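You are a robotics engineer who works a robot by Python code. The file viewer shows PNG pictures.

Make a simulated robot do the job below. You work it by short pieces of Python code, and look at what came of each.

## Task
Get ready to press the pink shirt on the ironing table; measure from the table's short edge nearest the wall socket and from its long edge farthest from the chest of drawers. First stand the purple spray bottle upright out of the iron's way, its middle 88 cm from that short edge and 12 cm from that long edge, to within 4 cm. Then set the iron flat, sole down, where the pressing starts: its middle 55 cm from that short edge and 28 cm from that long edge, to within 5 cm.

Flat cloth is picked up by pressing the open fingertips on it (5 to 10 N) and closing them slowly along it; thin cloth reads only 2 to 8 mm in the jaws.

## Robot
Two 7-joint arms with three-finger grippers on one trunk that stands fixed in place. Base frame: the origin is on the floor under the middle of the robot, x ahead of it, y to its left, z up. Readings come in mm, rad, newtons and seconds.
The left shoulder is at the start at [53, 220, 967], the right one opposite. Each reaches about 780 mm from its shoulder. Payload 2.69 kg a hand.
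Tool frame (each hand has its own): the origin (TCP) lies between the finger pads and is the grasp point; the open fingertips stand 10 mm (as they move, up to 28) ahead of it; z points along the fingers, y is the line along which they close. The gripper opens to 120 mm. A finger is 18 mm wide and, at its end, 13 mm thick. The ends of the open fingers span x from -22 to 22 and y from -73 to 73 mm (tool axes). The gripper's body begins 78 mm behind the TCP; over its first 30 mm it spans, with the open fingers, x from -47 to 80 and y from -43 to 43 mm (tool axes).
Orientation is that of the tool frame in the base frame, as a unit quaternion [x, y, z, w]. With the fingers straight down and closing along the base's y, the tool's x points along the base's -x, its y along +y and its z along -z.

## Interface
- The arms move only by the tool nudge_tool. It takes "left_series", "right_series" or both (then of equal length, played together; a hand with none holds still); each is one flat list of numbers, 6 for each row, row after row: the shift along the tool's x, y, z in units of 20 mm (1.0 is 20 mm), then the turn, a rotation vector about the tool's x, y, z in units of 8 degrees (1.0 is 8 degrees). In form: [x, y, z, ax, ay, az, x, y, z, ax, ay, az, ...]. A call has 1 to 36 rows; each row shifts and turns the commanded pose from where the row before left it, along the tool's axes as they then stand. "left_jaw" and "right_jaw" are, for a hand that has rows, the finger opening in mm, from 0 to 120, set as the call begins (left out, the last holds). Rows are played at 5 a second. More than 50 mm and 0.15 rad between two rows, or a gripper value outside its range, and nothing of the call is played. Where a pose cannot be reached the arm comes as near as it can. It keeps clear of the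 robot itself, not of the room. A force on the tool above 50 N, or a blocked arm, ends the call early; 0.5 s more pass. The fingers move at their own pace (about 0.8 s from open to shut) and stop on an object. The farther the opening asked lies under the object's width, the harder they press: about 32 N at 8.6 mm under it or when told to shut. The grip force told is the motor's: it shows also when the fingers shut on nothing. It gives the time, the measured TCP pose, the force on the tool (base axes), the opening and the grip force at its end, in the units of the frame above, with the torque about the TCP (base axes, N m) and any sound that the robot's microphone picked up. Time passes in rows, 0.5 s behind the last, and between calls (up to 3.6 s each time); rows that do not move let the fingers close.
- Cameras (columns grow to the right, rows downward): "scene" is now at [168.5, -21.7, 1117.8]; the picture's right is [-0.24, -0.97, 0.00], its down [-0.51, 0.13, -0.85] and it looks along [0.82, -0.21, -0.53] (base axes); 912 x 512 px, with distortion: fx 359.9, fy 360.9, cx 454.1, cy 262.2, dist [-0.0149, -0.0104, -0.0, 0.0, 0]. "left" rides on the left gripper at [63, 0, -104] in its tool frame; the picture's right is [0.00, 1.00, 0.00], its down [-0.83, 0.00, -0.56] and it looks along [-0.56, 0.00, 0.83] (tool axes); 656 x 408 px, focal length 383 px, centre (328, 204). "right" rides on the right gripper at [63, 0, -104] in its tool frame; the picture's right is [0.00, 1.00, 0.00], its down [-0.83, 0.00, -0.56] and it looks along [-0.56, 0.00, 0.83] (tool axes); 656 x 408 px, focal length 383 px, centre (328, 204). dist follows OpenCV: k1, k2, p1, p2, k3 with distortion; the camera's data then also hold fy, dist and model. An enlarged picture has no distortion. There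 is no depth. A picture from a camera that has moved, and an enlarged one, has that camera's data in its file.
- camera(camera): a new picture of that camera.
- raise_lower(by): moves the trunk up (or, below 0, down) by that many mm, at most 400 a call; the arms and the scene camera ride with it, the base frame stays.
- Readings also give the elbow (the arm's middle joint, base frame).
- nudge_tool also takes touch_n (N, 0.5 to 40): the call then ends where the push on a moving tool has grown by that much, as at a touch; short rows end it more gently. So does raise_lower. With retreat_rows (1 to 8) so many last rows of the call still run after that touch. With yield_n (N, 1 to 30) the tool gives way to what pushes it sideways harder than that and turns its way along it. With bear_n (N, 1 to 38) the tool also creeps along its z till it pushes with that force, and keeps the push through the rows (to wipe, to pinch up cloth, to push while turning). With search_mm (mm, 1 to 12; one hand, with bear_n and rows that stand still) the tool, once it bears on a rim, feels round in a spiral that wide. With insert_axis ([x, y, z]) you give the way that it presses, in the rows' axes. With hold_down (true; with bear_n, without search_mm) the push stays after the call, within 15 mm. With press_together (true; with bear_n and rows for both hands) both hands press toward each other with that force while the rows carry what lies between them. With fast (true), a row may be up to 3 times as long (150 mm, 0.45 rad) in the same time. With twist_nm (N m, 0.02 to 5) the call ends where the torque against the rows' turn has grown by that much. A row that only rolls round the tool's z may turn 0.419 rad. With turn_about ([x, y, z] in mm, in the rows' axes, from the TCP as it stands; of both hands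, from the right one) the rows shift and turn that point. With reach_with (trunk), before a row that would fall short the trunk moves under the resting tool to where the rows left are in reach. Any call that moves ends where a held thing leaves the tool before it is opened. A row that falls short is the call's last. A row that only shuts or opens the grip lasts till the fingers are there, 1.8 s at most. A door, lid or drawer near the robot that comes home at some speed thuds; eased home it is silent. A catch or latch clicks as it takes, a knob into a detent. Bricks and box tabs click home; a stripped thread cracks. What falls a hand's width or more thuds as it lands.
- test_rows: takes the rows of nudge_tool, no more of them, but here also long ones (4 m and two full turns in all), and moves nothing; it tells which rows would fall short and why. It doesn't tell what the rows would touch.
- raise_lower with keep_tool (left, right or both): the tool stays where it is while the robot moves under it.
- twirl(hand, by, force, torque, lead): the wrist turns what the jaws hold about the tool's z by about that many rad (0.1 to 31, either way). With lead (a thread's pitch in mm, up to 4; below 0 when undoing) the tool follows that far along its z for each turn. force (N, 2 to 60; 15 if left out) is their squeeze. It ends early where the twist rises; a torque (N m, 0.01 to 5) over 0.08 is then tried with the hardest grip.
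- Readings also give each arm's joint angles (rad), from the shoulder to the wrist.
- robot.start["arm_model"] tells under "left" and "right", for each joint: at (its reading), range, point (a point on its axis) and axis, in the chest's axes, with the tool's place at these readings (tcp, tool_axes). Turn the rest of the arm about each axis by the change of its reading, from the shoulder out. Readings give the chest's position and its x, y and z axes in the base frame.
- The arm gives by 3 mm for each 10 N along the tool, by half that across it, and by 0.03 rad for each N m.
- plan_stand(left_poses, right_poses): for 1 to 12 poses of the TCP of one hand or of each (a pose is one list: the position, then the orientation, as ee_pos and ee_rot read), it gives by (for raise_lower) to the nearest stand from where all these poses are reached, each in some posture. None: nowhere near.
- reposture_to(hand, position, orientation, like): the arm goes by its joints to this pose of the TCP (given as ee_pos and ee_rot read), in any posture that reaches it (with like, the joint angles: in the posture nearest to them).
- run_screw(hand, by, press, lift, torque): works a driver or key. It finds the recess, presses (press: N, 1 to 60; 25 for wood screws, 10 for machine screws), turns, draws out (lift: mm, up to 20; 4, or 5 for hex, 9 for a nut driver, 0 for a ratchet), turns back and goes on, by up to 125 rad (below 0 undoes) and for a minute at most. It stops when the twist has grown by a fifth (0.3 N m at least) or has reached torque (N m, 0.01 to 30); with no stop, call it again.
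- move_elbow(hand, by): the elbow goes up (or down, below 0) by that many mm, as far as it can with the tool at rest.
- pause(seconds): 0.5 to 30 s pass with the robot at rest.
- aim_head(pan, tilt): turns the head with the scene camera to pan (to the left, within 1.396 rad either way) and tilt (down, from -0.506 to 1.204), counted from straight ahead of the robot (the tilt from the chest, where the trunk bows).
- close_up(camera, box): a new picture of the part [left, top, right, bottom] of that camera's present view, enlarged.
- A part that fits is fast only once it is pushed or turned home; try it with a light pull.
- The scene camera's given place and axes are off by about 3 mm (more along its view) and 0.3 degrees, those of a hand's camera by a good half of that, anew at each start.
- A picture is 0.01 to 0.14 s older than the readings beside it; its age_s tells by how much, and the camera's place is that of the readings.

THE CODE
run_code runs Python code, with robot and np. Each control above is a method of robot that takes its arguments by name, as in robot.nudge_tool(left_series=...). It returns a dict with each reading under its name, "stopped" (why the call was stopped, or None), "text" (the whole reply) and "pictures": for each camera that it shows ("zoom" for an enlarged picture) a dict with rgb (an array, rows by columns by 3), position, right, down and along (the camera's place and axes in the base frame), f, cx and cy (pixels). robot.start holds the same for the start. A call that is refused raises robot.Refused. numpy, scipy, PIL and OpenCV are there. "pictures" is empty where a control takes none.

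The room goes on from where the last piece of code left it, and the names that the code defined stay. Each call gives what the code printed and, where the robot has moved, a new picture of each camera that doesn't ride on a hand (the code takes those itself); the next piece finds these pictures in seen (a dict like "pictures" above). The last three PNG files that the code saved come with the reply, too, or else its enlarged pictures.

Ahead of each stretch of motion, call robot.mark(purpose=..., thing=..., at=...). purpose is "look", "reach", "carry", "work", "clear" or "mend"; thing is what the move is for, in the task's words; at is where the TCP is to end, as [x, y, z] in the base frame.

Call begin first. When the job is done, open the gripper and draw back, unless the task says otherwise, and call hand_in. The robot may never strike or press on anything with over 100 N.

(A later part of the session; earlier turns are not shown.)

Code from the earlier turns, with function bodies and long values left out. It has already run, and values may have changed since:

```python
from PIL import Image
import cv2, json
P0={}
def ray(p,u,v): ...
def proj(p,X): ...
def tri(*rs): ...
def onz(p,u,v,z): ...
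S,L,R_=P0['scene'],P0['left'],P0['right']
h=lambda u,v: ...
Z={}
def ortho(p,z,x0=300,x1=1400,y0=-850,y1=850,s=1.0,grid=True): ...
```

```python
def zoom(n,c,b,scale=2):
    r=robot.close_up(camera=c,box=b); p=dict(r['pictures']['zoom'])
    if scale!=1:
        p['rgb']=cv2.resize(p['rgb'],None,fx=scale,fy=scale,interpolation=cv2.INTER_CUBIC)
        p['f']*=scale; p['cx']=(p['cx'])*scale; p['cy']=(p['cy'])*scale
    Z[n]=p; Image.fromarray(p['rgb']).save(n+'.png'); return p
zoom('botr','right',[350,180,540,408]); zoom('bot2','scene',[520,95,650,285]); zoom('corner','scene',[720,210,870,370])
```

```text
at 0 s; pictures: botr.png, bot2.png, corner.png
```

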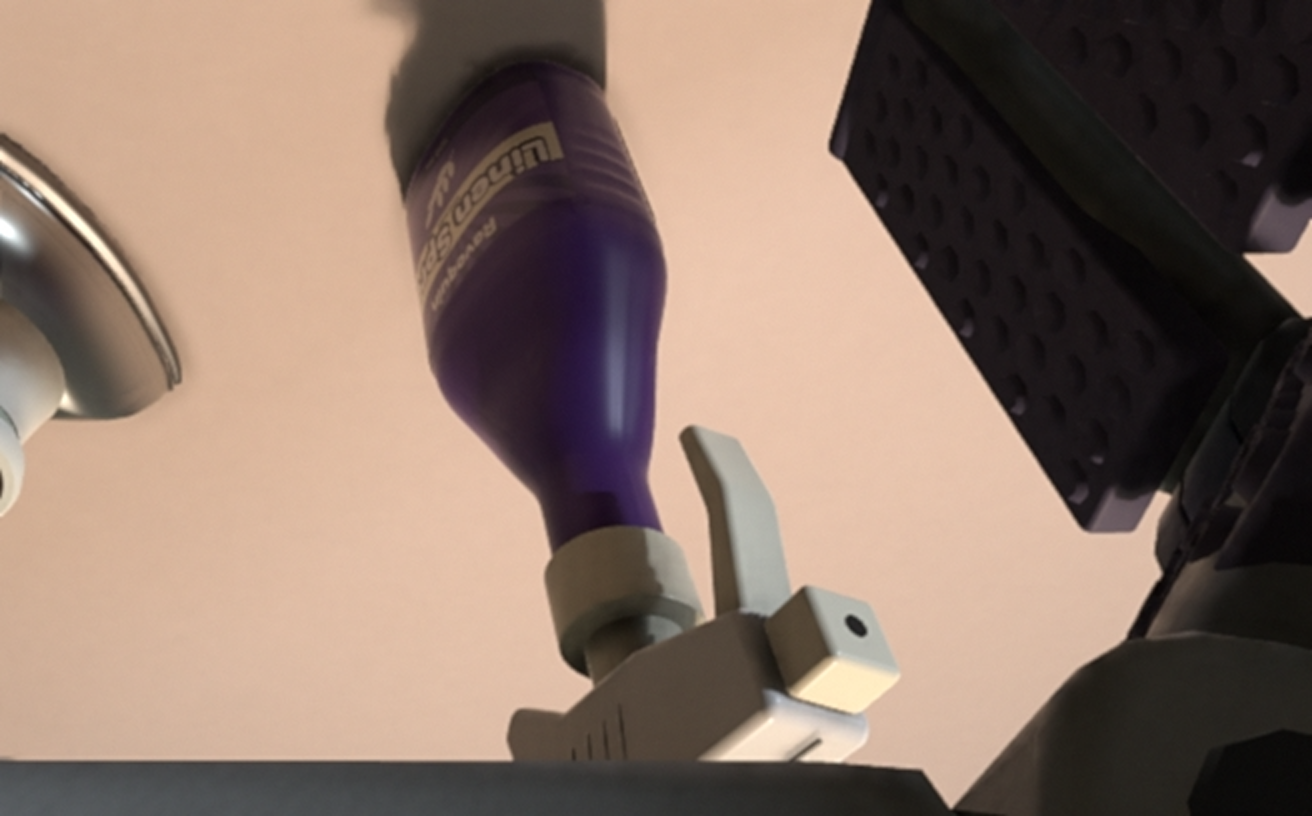

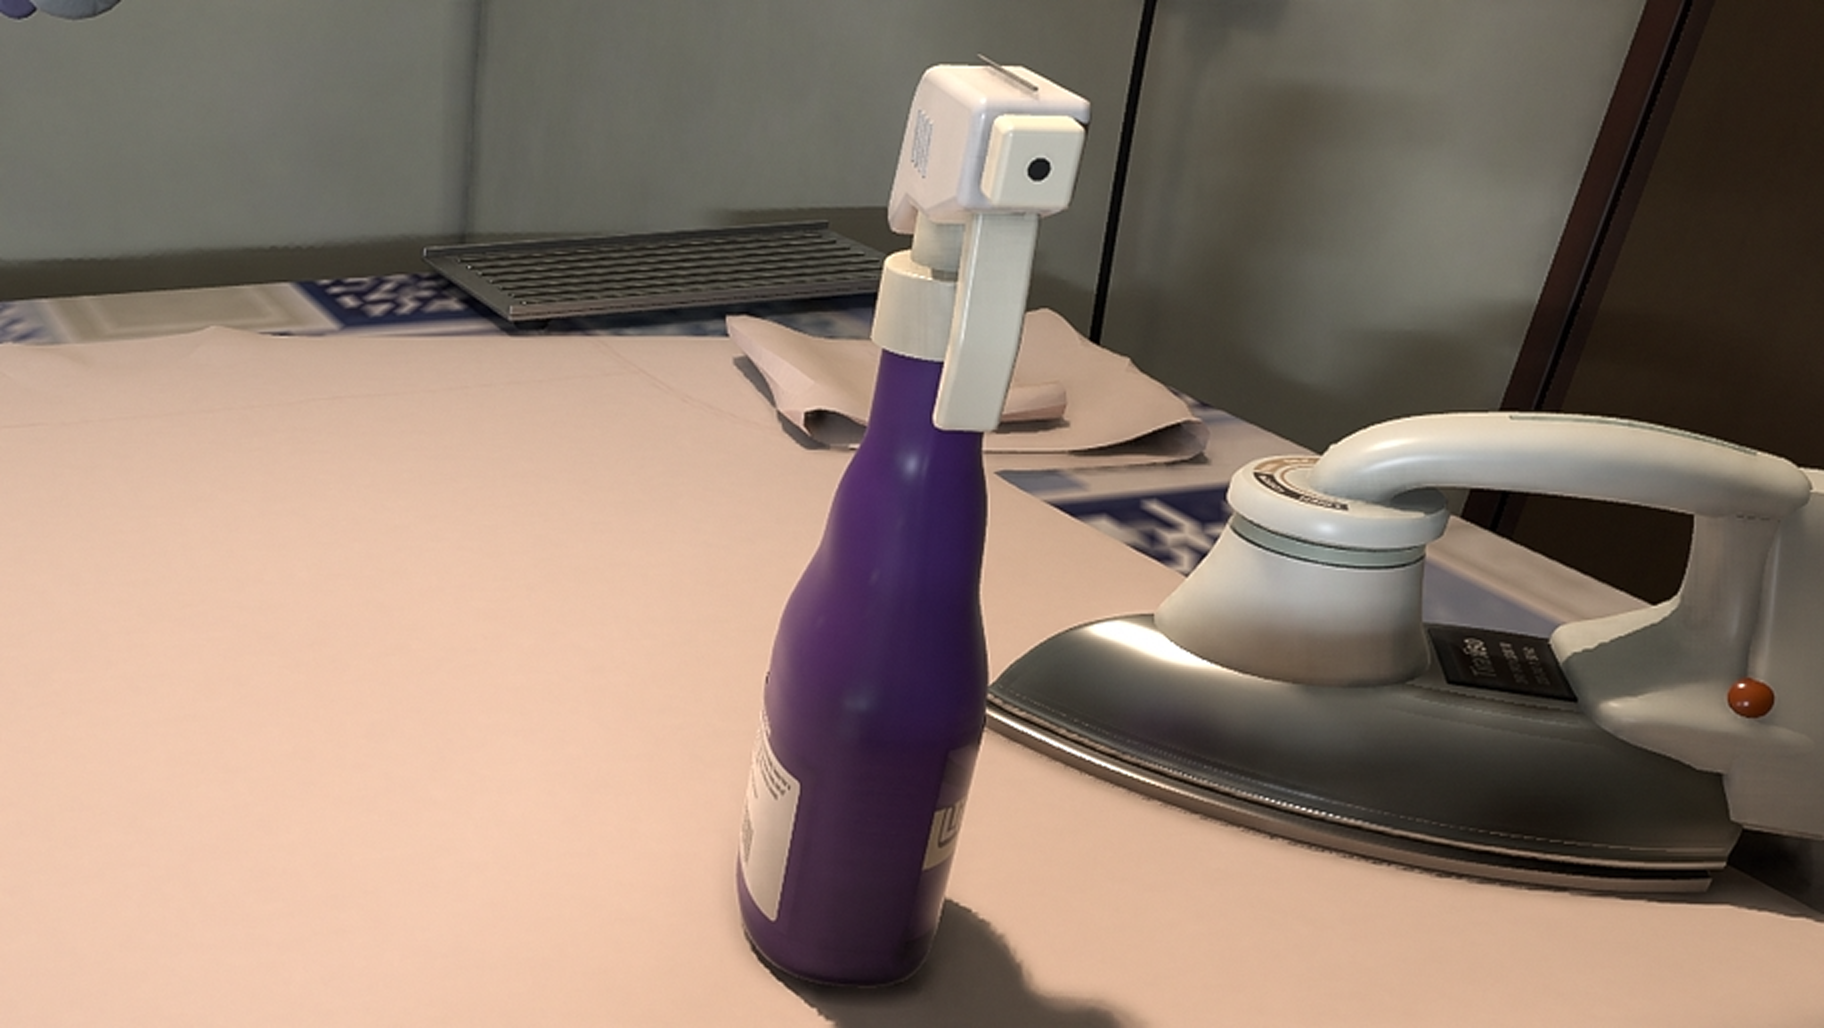

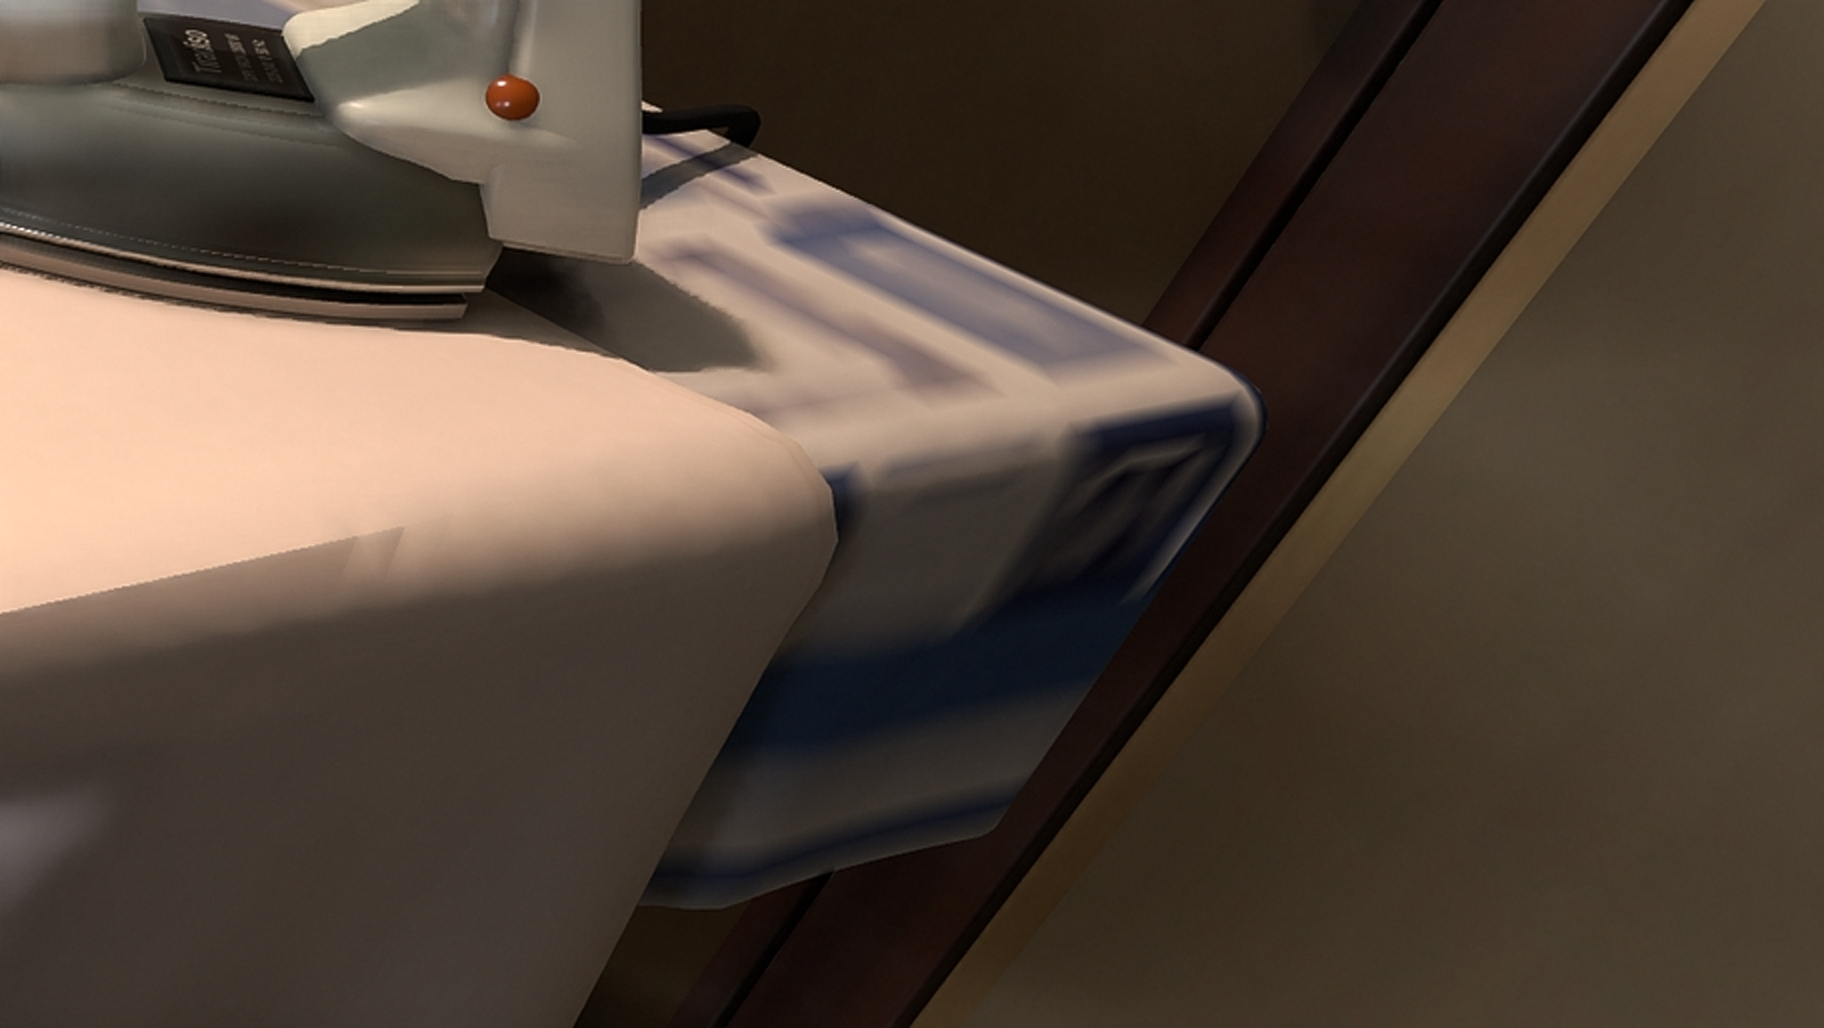

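```python
from scipy.spatial.transform import Rotation as Rot, Slerp
from scipy.optimize import least_squares
def match(pa,pb,x,y,z=826,w=30,m=16):
    a=ortho(pa,z,x-w,x+w,y-w,y+w,0.5,False); b=ortho(pb,z,x-w-m,x+w+m,y-w-m,y+w+m,0.5,False)
    a=cv2.cvtColor(a,cv2.COLOR_RGB2GRAY);b=cv2.cvtColor(b,cv2.COLOR_RGB2GRAY)
    r=cv2.matchTemplate(b,a,cv2.TM_CCOEFF_NORMED); _,mx,_,l=cv2.minMaxLoc(r)
    dx=m-l[1]*.5; dy=m-l[0]*.5
    return mx,proj(pa,[x,y,z])[0],proj(pb,[x+dx,y+dy,z])[0],dx,dy
obs=[]
for x,y in [(580,140),(600,180),(680,130),(680,220),(750,130),(750,240),(810,140),(800,240),(530,120)]:
    mx,a,b,dx,dy=match(S,L,x,y); print(x,y,round(mx,2),dx,dy); obs.append((True,[('s',S,a+.5),('l',L,b+.5)]))
for x,y,w in [(840,-580,18)]:
    mx,a,b,dx,dy=match(S,R_,x,y,w=w); print(x,y,round(mx,2),dx,dy)
    if mx>.8: obs.append((True,[('s',S,a+.5),('r',R_,b+.5)]))
mx,a,b,dx,dy=match(S,R_,500,-325,w=30); print(mx,dx,dy); obs.append((True,[('s',S,a+.5),('r',R_,b+.5)]))
names=['nozzle','trigR','trigL','labT','labB','light','plFF','plNF','plNR']
for a,n,b in [((1038,169),'botr',(855,625)),((995,430),'botr',(693,427)),((942,428),'botr',(737,437)),((935,812),'botr',(563,158)),((923,871),'botr',(552,121)),((1751,697),'ironr',(229,139)),((1428,627),'ironr',(325,249)),((1447,683),'ironr',(360,200)),((1577,702),'ironr',(301,172))]:
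    obs.append((False,[('s',Z['bot2'],np.array(a)),('r',Z[n],np.array(b))]))
def adj(p,c):
    q=dict(p); M=np.stack([p['right'],p['down'],p['along']],1)
    q['position']=p['position']+M@c[:3]; M2=M@Rot.from_rotvec(np.radians(c[3:])).as_matrix()
    q['right'],q['down'],q['along']=M2.T; return q
X0=np.array([tri(*[ray(p,*uv) for _,p,uv in o])[0] for _,o in obs])
def res(v):
    C={'s':v[:6],'l':v[6:12],'r':v[12:18]}; zt=v[18]; X=v[19:].reshape(-1,3)
    r=[C['s']/[2.5,2.5,4,.25,.25,.25],C['l']/[1.5,1.5,2,.15,.15,.15],C['r']/[1.5,1.5,2,.15,.15,.15]]
    for (t,o),x in zip(obs,X):
        for k,p,uv in o: r.append((proj(adj(p,C[k]),x)[0]-uv)/p['f']/0.0015)
        if t: r.append([(x[2]-zt)/1.0])
    return np.concatenate(r)
sol=least_squares(res,np.r_[np.zeros(18),826,X0.ravel()])
v=sol.x; CC={'s':v[:6],'l':v[6:12],'r':v[12:18]}
np.set_printoptions(suppress=True,precision=2)
print(CC,v[18],sol.cost, np.sqrt(np.linalg.inv(sol.jac.T@sol.jac)[18,18]))
for n,x in zip(names,v[19:].reshape(-1,3)[-9:]): print(n,x)
```

```text
580 140 1.0 -2.5 1.5
600 180 1.0 -2.5 1.5
680 130 0.99 -3.5 1.5
680 220 1.0 -3.0 1.0
750 130 0.99 -4.0 1.0
750 240 0.99 -4.0 1.0
810 140 0.99 -4.5 1.0
800 240 0.99 -4.5 1.0
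530 120 1.0 -2.5 1.5
840 -580 0.99 -9.0 -2.5
0.9805694818496704 -6.5 0.5
{'s': array([-0.8 ,  1.5 , -3.35, -0.04,  0.08,  0.16]), 'l': array([-0.66, -0.48, -0.44,  0.01, -0.08,  0.06]), 'r': array([ 0.21,  1.09,  0.73, -0.04,  0.04, -0.07])} 825.2191073453213 4.974928189898197 3.0191293209141516
nozzle [ 518.19 -281.62 1037.35]
trigR [ 529.54 -293.05  979.87]
trigL [ 533.21 -282.42  979.64]
labT [ 530.91 -301.71  879.98]
labB [ 530.21 -301.66  863.05]
light [ 533.34 -559.42  879.69]
plFF [ 615.3  -530.86  868.83]
plNF [ 581.59 -507.42  867.65]
plNR [ 562.32 -534.34  868.01]
at 0 s; pictures: none, as the robot has not moved
```

```python
A=adj(Z['bot2'],CC['s']); B=adj(Z['botr'],CC['r'])
def line2(p,uv):
    o,d=ray(p,*uv); t=d[:2]/np.linalg.norm(d[:2]); n=np.array([-t[1],t[0]]); return n,n@o[:2]
body=[line2(A,u) for u in [(738,870),(748,790),(762,710),(935,925),(960,840),(985,735)]]+[line2(B,u) for u in [(405,200),(418,290),(428,350),(608,100),(640,185),(662,250)]]
for yaw in [-30,-33,-36,-39]:
    e=np.array([np.cos(np.radians(yaw)),np.sin(np.radians(yaw))]); f=np.array([-e[1],e[0]])
    s=least_squares(lambda v:[abs(n@v[:2]-c)-np.hypot(v[2]*n@e,v[3]*n@f) for n,c in body],[560,-310,38,22]); print(yaw,s.x,s.cost)
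col=[line2(A,u) for u in [(873,335),(886,265)]]+[line2(B,u) for u in [(545,575),(560,645),(685,555),(703,615)]]
s=least_squares(lambda v:[abs(n@v[:2]-c)-v[2] for n,c in col],[560,-310,15]); print('collar',s.x)
print('yaw from nozzle',np.degrees(np.arctan2(s.x[1]+281.6,s.x[0]-518.2)))
# table edges
Sa,La,Ra=adj(S,CC['s']),adj(L,CC['l']),adj(R_,CC['r']); Cn=adj(Z['corner'],CC['s'])
print('short edge',[onz(Cn,*u,823) for u in [(760,152),(1000,262),(1220,363)]],[onz(Ra,*h(*u),823) for u in [(10,275),(55,375),(180,620),(258,780)]])
print('corner hem',tri(ray(Cn,990,830),ray(Ra,*h(140,155))))
print('corner top',tri(ray(Cn,1262,420),ray(Ra,*h(8,245))))
print('blue patch top-left',tri(ray(Cn,1075,432),ray(Ra,*h(122,245))))
im=np.concatenate([ortho(Sa,825,400,760,-780,-240,.5),ortho(Ra,825,400,760,-780,-240,.5)],0); Image.fromarray(im).save('o.png')
zoom('cornr','right',[0,60,200,190]);
```

```text
-30 [ 570.46 -305.61   41.14   27.83] 1.2675043112565645
-33 [ 570.16 -305.52   40.11   27.93] 1.2725095174781933
-36 [ 569.91 -305.45   39.29   27.94] 1.2767832552074072
-39 [ 569.69 -305.39   38.62   27.88] 1.280550361966534
collar [ 571.18 -304.99   16.14]
yaw from nozzle -23.818429149967205
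short edge [array([ 574.7, -724.5,  823. ]), array([ 509.7, -723.1,  823. ]), array([ 459., -722.,  823.])] [array([ 464. , -727.4,  823. ]), array([ 524.4, -730.3,  823. ]), array([ 727.2, -729.6,  823. ]), array([ 929.6, -732. ,  823. ])]
corner hem (array([ 445.9, -736.9,  673.2]), [1.1, 1.1])
corner top (array([ 451.8, -733. ,  809.8]), [1.3, 1.3])
blue patch top-left (array([ 450.5, -667.8,  816.8]), [0.7, 0.7])
at 0 s; pictures: o.png, cornr.png
```

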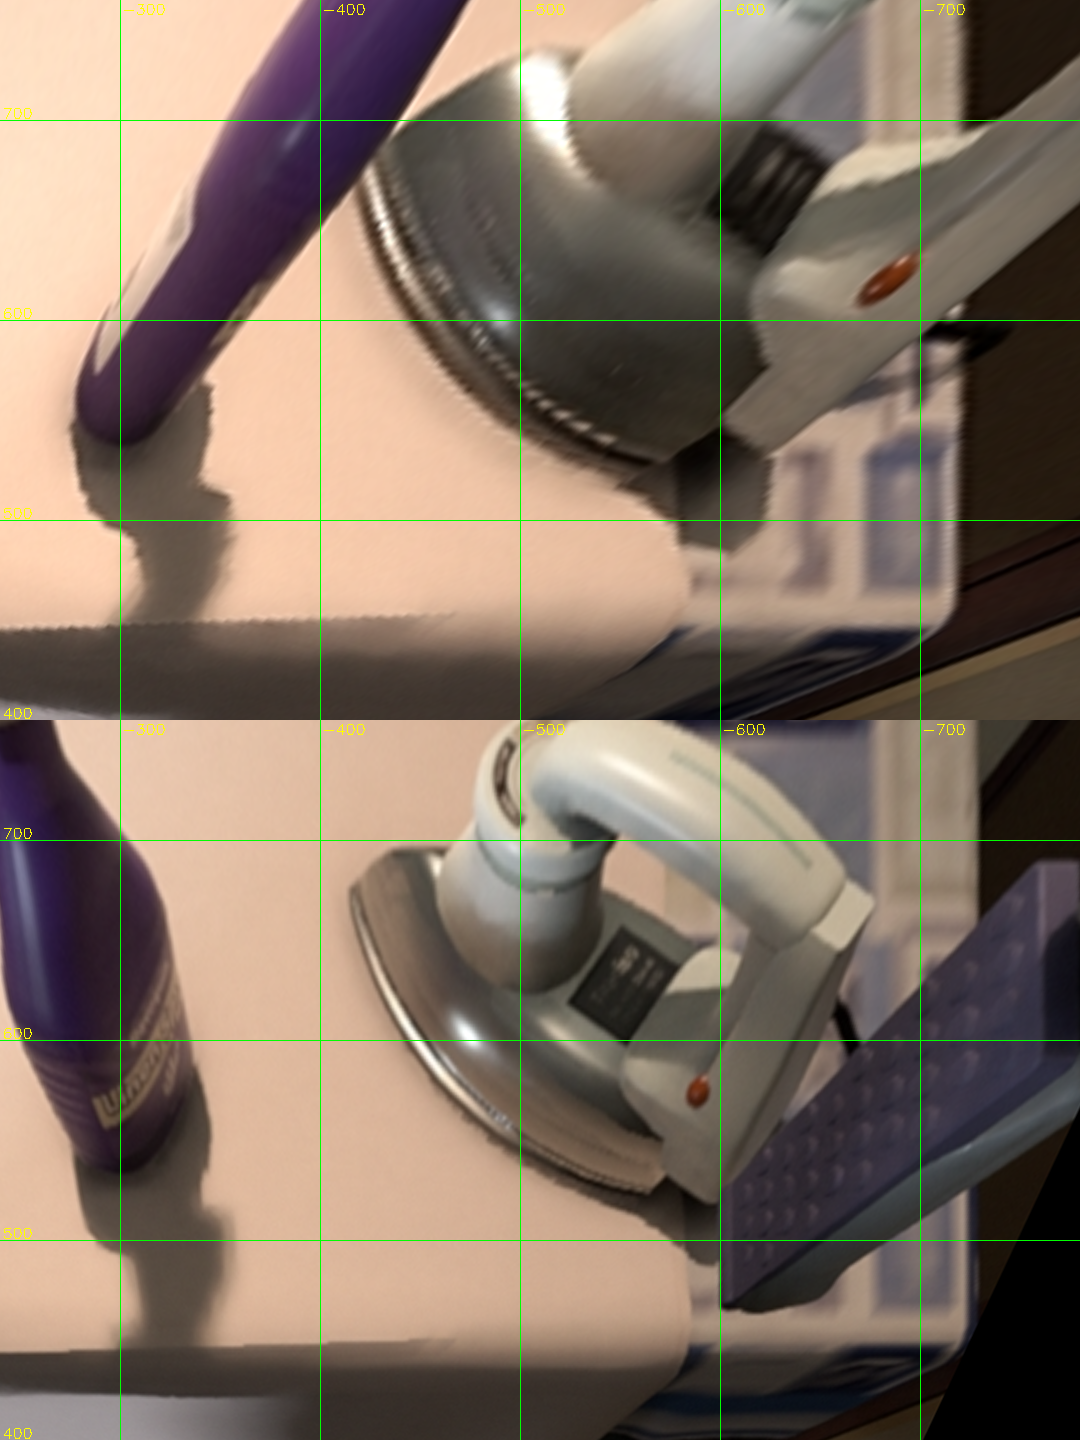

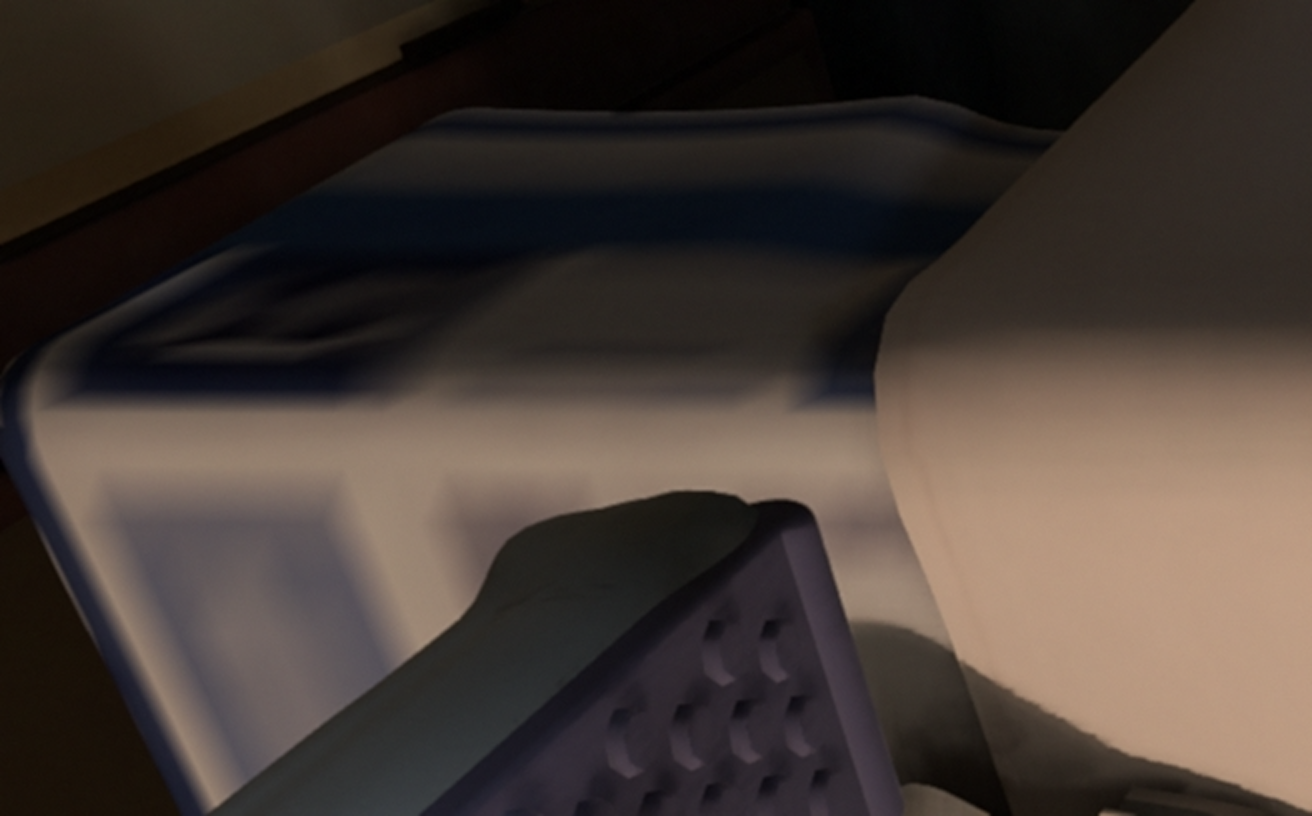

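```python
def ori(yaw,tilt):
    y,t=np.radians([yaw,tilt]); z=np.array([np.cos(y)*np.cos(t),np.sin(y)*np.cos(t),-np.sin(t)]); yy=np.array([-np.sin(y),np.cos(y),0])
    return Rot.from_matrix(np.stack([np.cross(yy,z),yy,z],1))
def rows(p0,R0,poses):
    out=[];p=np.array(p0,float);R=R0
    for q,Q in poses:
        out+=list(R.inv().apply(np.array(q)-p)/20)+list(np.degrees((R.inv()*Q).as_rotvec())/8); p=np.array(q,float);R=Q
    return [float(x) for x in out]
def path(way,vmax=36,wmax=0.11,blend=0.12,nmin=3):
    # smooth path through way points [(p,R)], corners rounded, eased at both ends
    P=np.array([w[0] for w in way],float); Rs=Rot.concatenate([w[1] for w in way])
    d=[max(np.linalg.norm(P[i+1]-P[i])/vmax,(Rs[i].inv()*Rs[i+1]).magnitude()/wmax,1e-3) for i in range(len(P)-1)]
    s=np.r_[0,np.cumsum(d)]; T=s[-1]; sl=Slerp(s,Rs)
    ramp=3; n=max(nmin,int(np.ceil(T+ramp-0.5)))
    w=np.array([min(1,(i+.6)/ramp,(n-i-.4)/ramp) for i in range(n)]); u=np.cumsum(w)/w.sum()*T
    out=[]
    for t in u:
        t=min(t,T); b=max(0,min(blend*T,t,T-t)); ts=np.clip(np.linspace(t-b,t+b,15),0,T)
        out.append((np.array([np.interp(ts,s,P[:,k]).mean() for k in range(3)]),sl(ts).mean()))
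    return out
st=robot.start
cur={hd:(np.array(st[hd+'_ee_pos'],float),Rot.from_quat(st[hd+'_ee_rot'])) for hd in ['left','right']}
# bottle profile
for u in [(762,710),(772,640),(810,565),(835,500),(868,425),(987,700),(982,600),(987,510)]:
    o,d=ray(A,*u); t=((np.array([571,-305])-o[:2])@d[:2])/(d[:2]@d[:2]); X=o+t*d; print(u,X[2].round(),np.linalg.norm(X[:2]-[571,-305]).round(1))
Rg=ori(-24,24); pg=np.array([571,-305.3,888]); zg=Rg.apply([0,0,1])
Rp=ori(20,24); pp=np.array([570,148,888])
for hd in ['left','right']:
    print(hd,robot.test_rows(**{hd+'_series':rows(*cur[hd],[(pg-110*zg,Rg),(pg,Rg),(pg+[0,0,30],Rg),(pp+[0,0,30],Rp),(pp,Rp)])})['text'])
pose=lambda p,R:[float(x) for x in list(p)+list(R.as_quat())]
for t in [90,75,60,50,40]:
    print(t,robot.plan_stand(right_poses=[pose([590,-530,935],ori(-35,t)),pose([728,-190,935],ori(-8,t))])['text'])
```

```text
(762, 710) 885.0 27.3
(772, 640) 906.0 27.7
(810, 565) 927.0 21.5
(835, 500) 945.0 18.2
(868, 425) 965.0 13.6
(987, 700) 898.0 27.9
(982, 600) 924.0 21.3
(987, 510) 947.0 17.8
left left hand would fall short: row 1, 2, 3, 4 (row 1: the arm would meet the other arm; short by 145.0 mm and 0.489 rad; another posture of the arm reaches the last pose; with reach_with the robot looks for a place from which the rows are in reach)
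right right hand would fall short: row 1, 2, 3, 4, 5 (row 1: joint 1, 2 at its end (1 is at the shoulder); short by 189.0 mm and 0.977 rad; the last pose is in reach with the trunk moved by 50.0 mm; with reach_with the robot looks for a place from which the rows are in reach)
90 by: None
75 by: None
60 by: None
50 by: None
40 by: 0.0
at 0 s; pictures: scene
```

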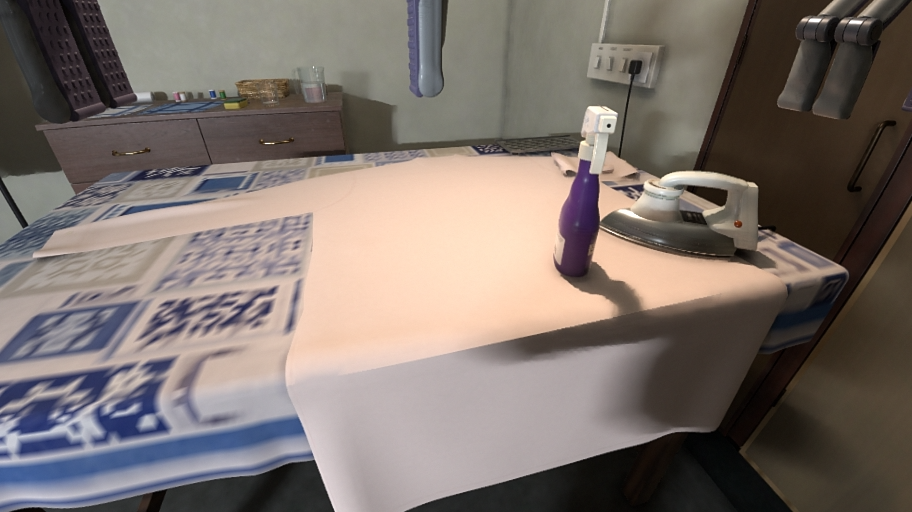

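```python
AM=st['arm_model']; chest_p=np.array(st['chest position']); chest_R=np.array(st['chest axes']).T
def fk(hd,q,full=False):
    m=AM[hd]; Rr=np.eye(3); t=np.zeros(3); pts=[];ax=[]
    for i in range(7):
        p=np.array(m['point'][i]); a=np.array(m['axis'][i]); a=a/np.linalg.norm(a)
        pts.append(chest_p+chest_R@(Rr@p+t)); ax.append(chest_R@Rr@a)
        Ri=cv2.Rodrigues(a*(q[i]-m['at'][i]))[0]
        t=t+Rr@(p-Ri@p); Rr=Rr@Ri
    P=chest_p+chest_R@(Rr@np.array(m['tcp'])+t); M=chest_R@Rr@np.array(m['tool_axes']).T
    return (P,Rot.from_matrix(M),np.array(pts),np.array(ax)) if full else (P,Rot.from_matrix(M))
q0=np.array(st['right_joint angles']); P,M,pts,ax=fk('right',q0,True); print(P,M.as_quat(),pts)
def ik(hd,p,R,qi,w=0.5):
    lo,hi=np.array(AM[hd]['range']).T
    def f(q):
        P,M=fk(hd,q); return np.r_[P-p,200*(M*R.inv()).as_rotvec(),w*(q-qi)]
    def J(q):
        P,M,pts,ax=fk(hd,q,True); return np.vstack([np.cross(ax,P-pts).T,200*ax.T,w*np.eye(7)])
    s=least_squares(f,np.clip(qi,lo+.03,hi-.03),jac=J,bounds=(lo+.02,hi-.02),max_nfev=60); return s.x,np.linalg.norm(s.fun[:6])
rng=np.random.default_rng(0)
def allik(hd,p,R,n=40):
    lo,hi=np.array(AM[hd]['range']).T; out=[]
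    for i in range(n):
        q,e=ik(hd,p,R,rng.uniform(lo,hi),0.05)
        if e<2 and all(np.abs(q-o).max()>.35 for o in out): out.append(q)
    return sorted(out,key=lambda q:-q[0])
for hd,n,p,R in [('right','pre',pg-110*zg,Rg),('right','grasp',pg,Rg),('right','place',pp,Rp),('right','iron',np.array([590,-530,935]),ori(-35,42)),('right','iron2',np.array([728,-190,935]),ori(-8,42)),('left','grasp',pg,Rg)]:
    print(hd,n)
    for q in allik(hd,p,R): print('  ',q,fk(hd,q,True)[2][3].round())
```

```text
[ 360.42 -394.83 1085.65] [-0.  1.  0.  0.] [[  53.08 -153.9   967.1 ]
 [  53.06 -219.9   967.1 ]
 [ 104.97 -200.91 1034.79]
 [ 232.82 -183.82 1195.06]
 [ 282.76 -241.23 1244.1 ]
 [ 360.13 -394.76 1306.09]
 [ 360.2  -394.75 1251.04]]
right pre
   [ 2.88  0.84  0.89  2.42 -2.32 -1.57  1.98] [ 207. -422. 1112.]
   [ 2.59  0.94  1.22  2.42  0.74  1.72 -1.32] [ 223. -440. 1058.]
   [ 2.4   0.97  1.43  2.42 -2.45 -1.8   1.73] [ 230. -445. 1028.]
   [ 2.26  0.98  1.58  2.42  0.65  1.85 -1.48] [ 235. -445. 1008.]
   [ 1.89  0.93  1.99  2.42 -2.63 -1.98  1.46] [ 247. -438.  949.]
   [ 1.88  0.93  2.    2.42  0.5   1.99 -1.69] [ 248. -437.  946.]
   [-0.13  2.39 -2.4   2.42  0.85  1.47 -1.07] [ 199. -406. 1140.]
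   [-0.27  2.3  -2.24  2.42 -2.33 -1.57  1.97] [ 208. -423. 1109.]
   [-0.6   2.19 -1.87  2.42 -2.41 -1.74  1.8 ] [ 225. -442. 1051.]
   [-1.08  2.18 -1.35  2.42 -2.56 -1.92  1.56] [ 241. -443.  978.]
right grasp
   [ 2.9   0.61  0.48  2.07  0.67  1.12 -0.99] [ 232. -377. 1137.]
   [ 2.87  0.67  0.54  2.07 -2.48 -1.16  2.1 ] [ 232. -389. 1125.]
   [ 2.43  0.95  1.14  2.07  0.54  1.41 -1.42] [ 235. -441. 1028.]
   [ 2.39  0.95  1.19  2.07 -2.61 -1.42  1.7 ] [ 235. -442. 1021.]
   [ 2.05  0.99  1.6   2.07  0.44  1.52 -1.63] [ 237. -448.  969.]
   [ 1.59  0.9   2.16  2.07  0.28  1.63 -1.91] [ 239. -434.  895.]
   [-0.49  2.29 -2.29  2.07 -2.54 -1.31  1.88] [ 234. -425. 1071.]
   [-0.54  2.26 -2.22  2.07  0.59  1.34 -1.31] [ 234. -431. 1059.]
right place
   [ 2.84 -0.38  0.7   1.53  0.87  0.61 -0.85] [ 253.  -95. 1140.]
   [ 2.83 -0.37  0.71  1.53 -2.27 -0.63  2.27] [ 256.  -98. 1139.]
   [ 2.34 -0.05  1.28  1.53 -2.49 -1.07  1.67] [ 333. -179. 1043.]
   [ 2.29 -0.04  1.33  1.53  0.62  1.1  -1.51] [ 336. -182. 1032.]
   [ 1.82 -0.05  1.85  1.53  0.29  1.33 -2.  ] [ 337. -179.  911.]
right iron
   [ 2.95  0.94  0.54  1.36 -1.73 -0.9   1.02] [ 186. -446. 1097.]
   [ 2.92  0.16 -0.59  1.36  0.45 -0.3  -0.21] [ 253. -282. 1172.]
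   [ 2.83  1.02  0.78  1.36  1.29  1.02 -2.16] [ 187. -458. 1072.]
   [ 2.69 -0.07 -1.01  1.36  1.34 -0.58 -0.73] [ 295. -224. 1131.]
   [ 2.53  1.11  1.26  1.36  1.11  1.19 -2.23] [ 193. -469. 1031.]
   [ 2.3   1.12  1.6   1.36 -2.14 -1.28  0.86] [ 199. -470. 1007.]
   [ 2.26 -0.17 -1.67  1.36 -1.25  1.06  2.45] [ 338. -198. 1032.]
   [ 2.25  1.12  1.68  1.36  0.98  1.3  -2.3 ] [ 201. -470. 1001.]
   [ 1.96  1.08  2.12  1.36 -2.32 -1.42  0.75] [ 213. -465.  969.]
   [ 1.93 -0.05 -2.17  1.36 -0.87  1.39  2.64] [ 345. -229.  949.]
   [ 1.84  1.03  2.32  1.36  0.74  1.48 -2.45] [ 220. -460.  953.]
   [-0.24  2.17 -2.5   1.36 -1.79 -0.96  1.  ] [ 186. -452. 1086.]
   [-0.26  2.15 -2.46  1.36  1.33  0.98 -2.14] [ 186. -454. 1081.]
   [-0.7   2.02 -1.75  1.36 -2.07 -1.23  0.89] [ 195. -470. 1021.]
   [-1.06  2.04 -1.2   1.36 -2.25 -1.37  0.79] [ 207. -468.  982.]
right iron2
   [ 2.65  0.11  0.5   0.91  2.1   0.67 -2.36] [ 307. -239. 1111.]
   [ 2.61 -0.38 -0.66  0.91 -2.27  0.61  2.98] [ 299. -128. 1097.]
   [ 2.61 -0.38 -0.65  0.91  0.85 -0.61 -0.14] [ 299. -128. 1096.]
   [ 2.55  0.23  0.85  0.91 -1.42 -0.82  0.86] [ 314. -266. 1090.]
   [ 2.54  0.24  0.89  0.91  1.68  0.84 -2.28] [ 315. -268. 1087.]
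   [ 2.36  0.32  1.34  0.91 -1.84 -1.04  0.84] [ 325. -286. 1051.]
   [ 2.13  0.31  1.89  0.91 -2.27 -1.25  0.72] [ 336. -284. 1001.]
   [ 2.12  0.31  1.92  0.91  0.85  1.26 -2.43] [ 337. -284.  999.]
left grasp
at 0 s; pictures: none, as the robot has not moved
```

```python
pre=pg-100*zg
qa,_=ik('right',pre,Rg,np.array([2.9,.8,.85,2.4,.8,1.5,-1.1])); qb,_=ik('right',pre,Rg,np.array([2.9,.8,.85,2.4,-2.3,-1.5,2.0]))
for qt in [qa,qb]:
    print(qt)
    for t in np.linspace(0,1,9):
        P,M,pts,_=fk('right',q0+(qt-q0)*t,True); print('  ',P.round(),M.apply([0,0,1]),M.apply([0,1,0]),pts[3].round(),pts[5].round())
ps=path([cur['right'],(pre,Rg)]); print(len(ps))
q=q0.copy()
for p,R in ps:
    q,e=ik('right',p,R,q); print(p.round(),q,round(e,1))
r=robot.test_rows(right_series=rows(*cur['right'],ps)); print(r)
```

```text
[ 2.91  0.82  0.82  2.39  0.8   1.51 -1.14]
   [ 360. -395. 1086.] [ 0.  0. -1.] [-0.  1.  0.] [ 233. -184. 1195.] [ 360. -395. 1306.]
   [ 412. -446.  987.] [ 0.12  0.01 -0.99] [-0.04  1.    0.  ] [ 242. -219. 1191.] [ 386. -447. 1205.]
   [ 455. -456.  889.] [ 0.24  0.01 -0.97] [-0.03  1.    0.  ] [ 247. -253. 1184.] [ 403. -458. 1103.]
   [ 488. -432.  810.] [ 0.35  0.   -0.94] [-0.01  1.   -0.  ] [ 249. -284. 1175.] [ 410. -432. 1017.]
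   [ 510. -386.  763.] [ 0.46 -0.03 -0.89] [ 0.03  1.   -0.01] [ 247. -314. 1165.] [ 409. -380.  958.]
   [ 523. -332.  754.] [ 0.57 -0.07 -0.82] [ 0.09  1.   -0.03] [ 242. -341. 1154.] [ 398. -316.  935.]
   [ 527. -286.  784.] [ 0.68 -0.14 -0.72] [ 0.16  0.99 -0.04] [ 234. -368. 1143.] [ 378. -255.  944.]
   [ 517. -263.  847.] [ 0.77 -0.24 -0.59] [ 0.27  0.96 -0.04] [ 222. -393. 1131.] [ 346. -210.  976.]
   [ 488. -268.  929.] [ 0.83 -0.37 -0.41] [0.41 0.91 0.  ] [ 207. -418. 1118.] [ 304. -186. 1018.]
[ 2.91  0.82  0.83  2.39 -2.34 -1.51  2.  ]
   [ 360. -395. 1086.] [ 0.  0. -1.] [-0.  1.  0.] [ 233. -184. 1195.] [ 360. -395. 1306.]
   [ 300. -414. 1005.] [-0.39  0.15 -0.91] [ 0.38  0.93 -0.01] [ 242. -219. 1191.] [ 386. -447. 1205.]
   [ 243. -422.  955.] [-0.72  0.17 -0.67] [ 0.45  0.85 -0.27] [ 247. -253. 1184.] [ 403. -458. 1102.]
   [ 209. -439.  925.] [-0.91 -0.03 -0.41] [ 0.22  0.81 -0.55] [ 249. -284. 1174.] [ 410. -432. 1016.]
   [ 215. -462.  894.] [-0.88 -0.38 -0.29] [-0.06  0.69 -0.72] [ 248. -314. 1164.] [ 409. -379.  957.]
   [ 264. -471.  856.] [-0.61 -0.71 -0.35] [-0.12  0.53 -0.84] [ 243. -342. 1153.] [ 398. -315.  934.]
   [ 345. -440.  828.] [-0.15 -0.84 -0.52] [ 0.1   0.51 -0.85] [ 235. -368. 1142.] [ 378. -255.  943.]
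   [ 433. -364.  844.] [ 0.39 -0.7  -0.6 ] [ 0.39  0.71 -0.58] [ 223. -394. 1130.] [ 346. -210.  976.]
   [ 488. -268.  929.] [ 0.83 -0.37 -0.41] [ 0.41  0.91 -0.  ] [ 207. -418. 1117.] [ 304. -186. 1018.]
14
[ 364. -393. 1082.] [ 2.95 -0.24 -1.45  1.26  0.76 -1.9  -1.11] 0.0
[ 370. -387. 1075.] [ 2.95 -0.29 -1.45  1.35  0.8  -1.84 -1.1 ] 0.0
[ 380. -377. 1063.] [ 2.95 -0.37 -1.45  1.48  0.88 -1.75 -1.1 ] 0.0
[ 391. -366. 1049.] [ 2.95 -0.38 -1.43  1.54  0.95 -1.69 -1.07] 14.3
[ 402. -354. 1035.] [ 2.95 -0.38 -1.39  1.58  1.02 -1.63 -1.06] 31.3
[ 413. -343. 1021.] [ 2.95 -0.38 -1.35  1.64  1.1  -1.56 -1.06] 48.0
[ 425. -332. 1007.] [ 2.95 -0.38 -1.3   1.71  1.19 -1.48 -1.09] 63.9
[ 436. -320.  993.] [ 2.95 -0.38 -1.25  1.8   1.31 -1.39 -1.17] 78.7
[ 447. -309.  979.] [ 2.95 -0.38 -1.18  1.95  1.51 -1.3  -1.34] 91.3
[ 458. -298.  965.] [ 2.95 -0.38 -1.06  2.19  1.89 -1.23 -1.71] 99.1
[ 470. -286.  951.] [ 2.95 -0.38 -0.75  2.45  2.54 -1.23 -2.22] 97.5
[ 479. -276.  939.] [ 2.95 -0.38 -0.56  2.48  2.84 -1.23 -2.38] 88.8
[ 485. -270.  931.] [ 2.95 -0.38 -0.54  2.46  2.84 -1.21 -2.37] 85.1
[ 488. -268.  929.] [ 2.95 -0.38 -0.54  2.46  2.84 -1.21 -2.37] 84.3
{'stopped': None, 'text': 'right hand would fall short: row 4, 5, 6, 7, 8, 9, 10, 11, 12, 13, 14 (row 4: joint 1, 2 at its end (1 is at the shoulder); short by 10.0 mm and 0.052 rad; another posture of the arm reaches the last pose; with reach_with the robot looks for a place from which the rows are in reach)', 'right hand would fall short': 'row 4, 5, 6, 7, 8, 9, 10, 11, 12, 13, 14 (row 4: joint 1, 2 at its end (1 is at the shoulder); short by 10.0 mm and 0.052 rad; another posture of the arm reaches the last pose; with reach_with the robot looks for a place from which the rows are in reach)', 'pictures': {}}
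at 0 s; pictures: scene
```

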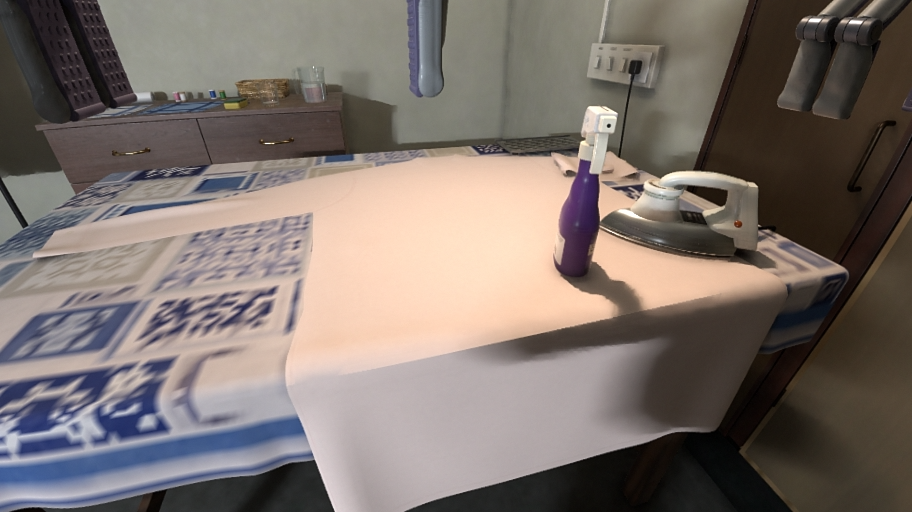

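```python
import time
t0=time.time()
sh=np.array([53,-220,967.])
for el in [-30,0,15,30,45,60,70]:
    d=np.array([np.cos(np.radians(el)),0,np.sin(np.radians(el))]); o=[]
    for r in [740,760,775,790,805,820,835,850]:
        o.append(robot.plan_stand(right_poses=[pose(sh+r*d,ori(0,-el))])['by'])
    print(el,o,round(time.time()-t0))
    if time.time()-t0>90: break
```

```text
-30 [-200.0, -200.0, -200.0, -300.0, -300.0, -300.0, -300.0, -300.0] 1
0 [-100.0, -100.0, None, None, None, None, None, None] 2
15 [0.0, None, None, None, None, None, None, None] 3
30 [0.0, None, None, None, None, None, None, None] 4
45 [0.0, None, None, None, None, None, None, None] 6
60 [0.0, None, None, None, None, None, None, None] 7
70 [0.0, None, None, None, None, None, None, None] 8
at 0 s; pictures: scene
```

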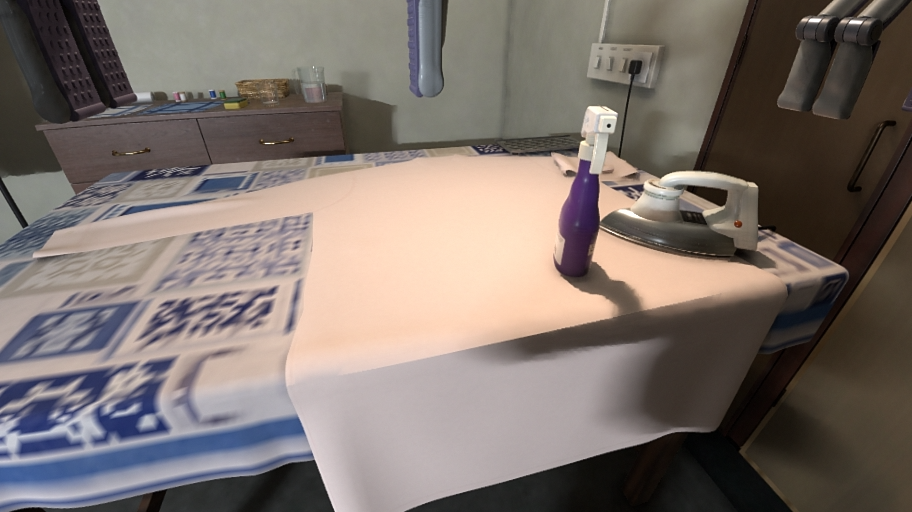

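```python
t0=time.time()
print([(d,robot.plan_stand(right_poses=[pose([53,-220-d,967],ori(-90,0))])['by']) for d in [730,740,745,750,755,760,770,780]])
xs=list(range(-400,351,50)); print('    ',' '.join('%5d'%x for x in xs))
for z in range(1300,750,-50):
    print('%4d'%z,' '.join('%5s'%(lambda b:'.' if b is None else int(b))(robot.plan_stand(right_poses=[pose([x,-220-730,z],ori(-90,0))])['by']) for x in xs))
print(time.time()-t0)
```

```text
[(730, 0.0), (740, 0.0), (745, 0.0), (750, 0.0), (755, 0.0), (760, None), (770, None), (780, None)]
      -400  -350  -300  -250  -200  -150  -100   -50     0    50   100   150   200   250   300   350
1300     .     .     .     .     .     .     .     .     .     .     .     .     .     .     .     .
1250     .     .     .     .     .     .     .     .     .     .     .     .     .     .     .     .
1200     .     .     .     .     .     .     .     .     .     .     .     .     .     .     .     .
1150     .     .     .     .     .     .     .     .     .     .     .     .     .     .     .     .
1100     .     .     .     .     .     .     .     .     0     0     0     .     .     .     .     .
1050     .     .     .     .     .     .     .     0     0     0     0     0     .     .     .     .
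1000     .     .     .     .     .     .     0     0     0     0     0     0     0     .     .     .
 950     .     .     .     .     .     .     0     0     0     0     0     0     0     .     .     .
 900     .     .     .     .     .     .     .     0     0     0     0  -100  -100     .     .     .
 850     .     .     .     .     .     .     .  -100  -100  -100  -100  -100  -100     .     .     .
 800     .     .     .     .     .     .     .  -100  -100  -100  -100  -200  -200  -200     .     .
25.814746856689453
at 0 s; pictures: scene
```

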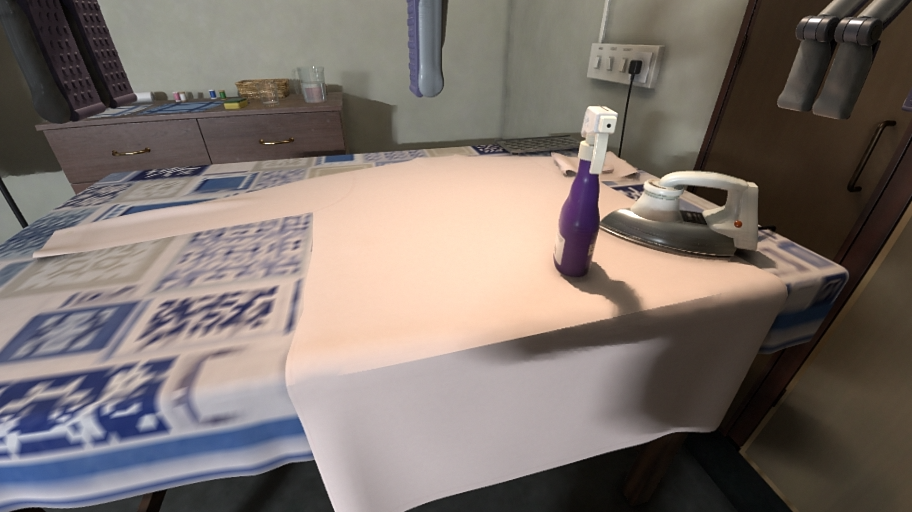

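```python
cp0,cR0=chest_p.copy(),chest_R.copy()
def sim(hd,ps,q):
    E=[]
    for p,R in ps:
        q,e=ik(hd,p,R,q); E.append(e)
    return q,max(E)
for name,model in [('acos',lambda b:np.arccos(1-0.1096*(99.5-b)/99.5)),('lin',lambda b:0.4725-b*0.0018)]:
  for by in [50,70,85,99]:
    th=model(by); chest_R=Rot.from_rotvec([0,th,0]).as_matrix(); chest_p=cp0+[200*(np.sin(th)-.4551),0,by]
    q1,e=ik('right',*cur['right'],q0)
    o=[]
    for via in [None,(np.array([420,-350,960]),ori(-12,55)),(np.array([430,-340,925]),ori(-15,42))]:
        q,e=sim('right',path([cur['right']]+([via] if via else [])+[(pre,Rg)]),q1); o.append((round(e),q[:3]))
    print(name,by,o)
chest_p,chest_R=cp0.copy(),cR0.copy()
```

```text
acos 50 [(55, array([ 2.95, -0.38, -0.35])), (48, array([ 2.95, -0.38, -0.35])), (48, array([ 2.95, -0.38, -0.35]))]
acos 70 [(49, array([ 2.85, -0.38, -0.33])), (49, array([ 2.85, -0.38, -0.33])), (49, array([ 2.85, -0.38, -0.33]))]
acos 85 [(51, array([ 2.69, -0.38, -0.35])), (51, array([ 2.69, -0.38, -0.35])), (51, array([ 2.69, -0.38, -0.35]))]
acos 99 [(52, array([ 2.43, -0.38, -0.38])), (52, array([ 2.43, -0.38, -0.38])), (52, array([ 2.43, -0.38, -0.38]))]
lin 50 [(66, array([ 2.95, -0.38, -0.39])), (54, array([ 2.95, -0.38, -0.39])), (54, array([ 2.95, -0.38, -0.39]))]
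lin 70 [(50, array([ 2.95, -0.38, -0.34])), (50, array([ 2.95, -0.38, -0.34])), (50, array([ 2.95, -0.38, -0.34]))]
lin 85 [(52, array([ 2.89, -0.38, -0.34])), (52, array([ 2.89, -0.38, -0.34])), (52, array([ 2.89, -0.38, -0.34]))]
lin 99 [(55, array([ 2.8 , -0.38, -0.36])), (55, array([ 2.8 , -0.38, -0.36])), (55, array([ 2.8 , -0.38, -0.36]))]
at 0 s; pictures: none, as the robot has not moved
```

```python
def rel(by,p,R):
    th=np.arccos(1-0.1096*(99.5-by)/99.5); Rc=Rot.from_rotvec([0,th,0]); pc=cp0+[200*(np.sin(th)-.4551),0,by]
    D=Rot.from_rotvec([0,.4725,0])*Rc.inv(); return (cp0+D.apply(np.array(p)-pc),D*R)
def vtest(by,way):
    rr=[rel(by,*cur['right'])]+[rel(by,*w) for w in way]
    ll=[rel(by,cur['left'][0]+[0,0,by],cur['left'][1])]*len(rr)
    return robot.test_rows(right_series=rows(*cur['right'],rr),left_series=rows(*cur['left'],ll))['text'][:210]
for by in [50,65,85]:
    for via in [None,(np.array([420,-350,960]),ori(-24,55)),(np.array([430,-330,930]),ori(-35,48)),(np.array([440,-300,930]),ori(-24,55))]:
        ps=path([cur['right']]+([via] if via else [])+[(pre,Rg)])
        print(by,len(ps),vtest(by,ps+[(pg,Rg),(pg+[0,0,30],Rg),(pp+[0,0,30],Rp),(pp,Rp)]))
```

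```text
50 14 right hand would fall short: row 6, 7, 8, 9, 10, 11, 12, 13, 14, 15, 16, 17, 18, 19 (row 6: joint 1, 2 at its end (1 is at the shoulder); short by 16.0 mm and 0.087 rad; another posture of the arm reaches the l
50 15 right hand would fall short: row 7, 8, 9, 10, 11, 12, 13, 14, 15, 16, 17, 18, 19, 20 (row 7: joint 1, 2 at its end (1 is at the shoulder); short by 18.0 mm and 0.087 rad; another posture of the arm reaches the 
50 16 right hand would fall short: row 6, 7, 8, 9, 10, 11, 12, 13, 14, 15, 16, 17, 18, 19, 20, 21 (row 6: joint 1, 2 at its end (1 is at the shoulder); short by 5.0 mm and 0.035 rad; another posture of the arm reache
50 15 right hand would fall short: row 6, 7, 8, 9, 10, 11, 12, 13, 14, 15, 16, 17, 18, 19, 20 (row 6: joint 1, 2 at its end (1 is at the shoulder); short by 19.0 mm and 0.07 rad; another posture of the arm reaches th
65 14 right hand would fall short: row 7, 8, 9, 10, 11, 12, 13, 14, 15, 16, 17, 18, 19 (row 7: joint 1, 2 at its end (1 is at the shoulder); short by 20.0 mm and 0.105 rad; another posture of the arm reaches the last
65 15 right hand would fall short: row 9, 10, 11, 12, 13, 14, 15, 16, 17, 18, 19, 20 (row 9: joint 1, 2 at its end (1 is at the shoulder); short by 20.0 mm and 0.105 rad; another posture of the arm reaches the last p
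65 16 right hand would fall short: row 8, 9, 10, 11, 12, 13, 14, 15, 16, 17, 18, 19, 20, 21 (row 8: joint 1, 2 at its end (1 is at the shoulder); short by 20.0 mm and 0.105 rad; another posture of the arm reaches the
65 15 right hand would fall short: row 7, 8, 9, 10, 11, 12, 13, 14, 15, 16, 17, 18, 19, 20 (row 7: joint 1, 2 at its end (1 is at the shoulder); short by 9.0 mm and 0.035 rad; another posture of the arm reaches the l
85 14 right hand would fall short: row 5, 12, 13, 14, 15, 16, 17, 18, 19 (row 5: the arm would meet the robot's body; short by 19.0 mm and 0.087 rad; another posture of the arm reaches the last pose; with reach_with 
85 15 right hand would fall short: row 5, 13, 14, 15, 16, 17, 18, 19, 20 (row 5: the arm would meet the robot's body; short by 8.0 mm and 0.035 rad; another posture of the arm reaches the last pose; with reach_with t
85 16 right hand would fall short: row 5 (row 5: the arm would meet the robot's body; short by 16.0 mm and 0.087 rad; another posture of the arm reaches the last pose; with reach_with the robot looks for a place from
85 15 right hand would fall short: row 5 (row 5: the arm would meet the robot's body; short by 26.0 mm and 0.087 rad; another posture of the arm reaches the last pose; with reach_with the robot looks for a place from
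at 0 s; pictures: scene
```

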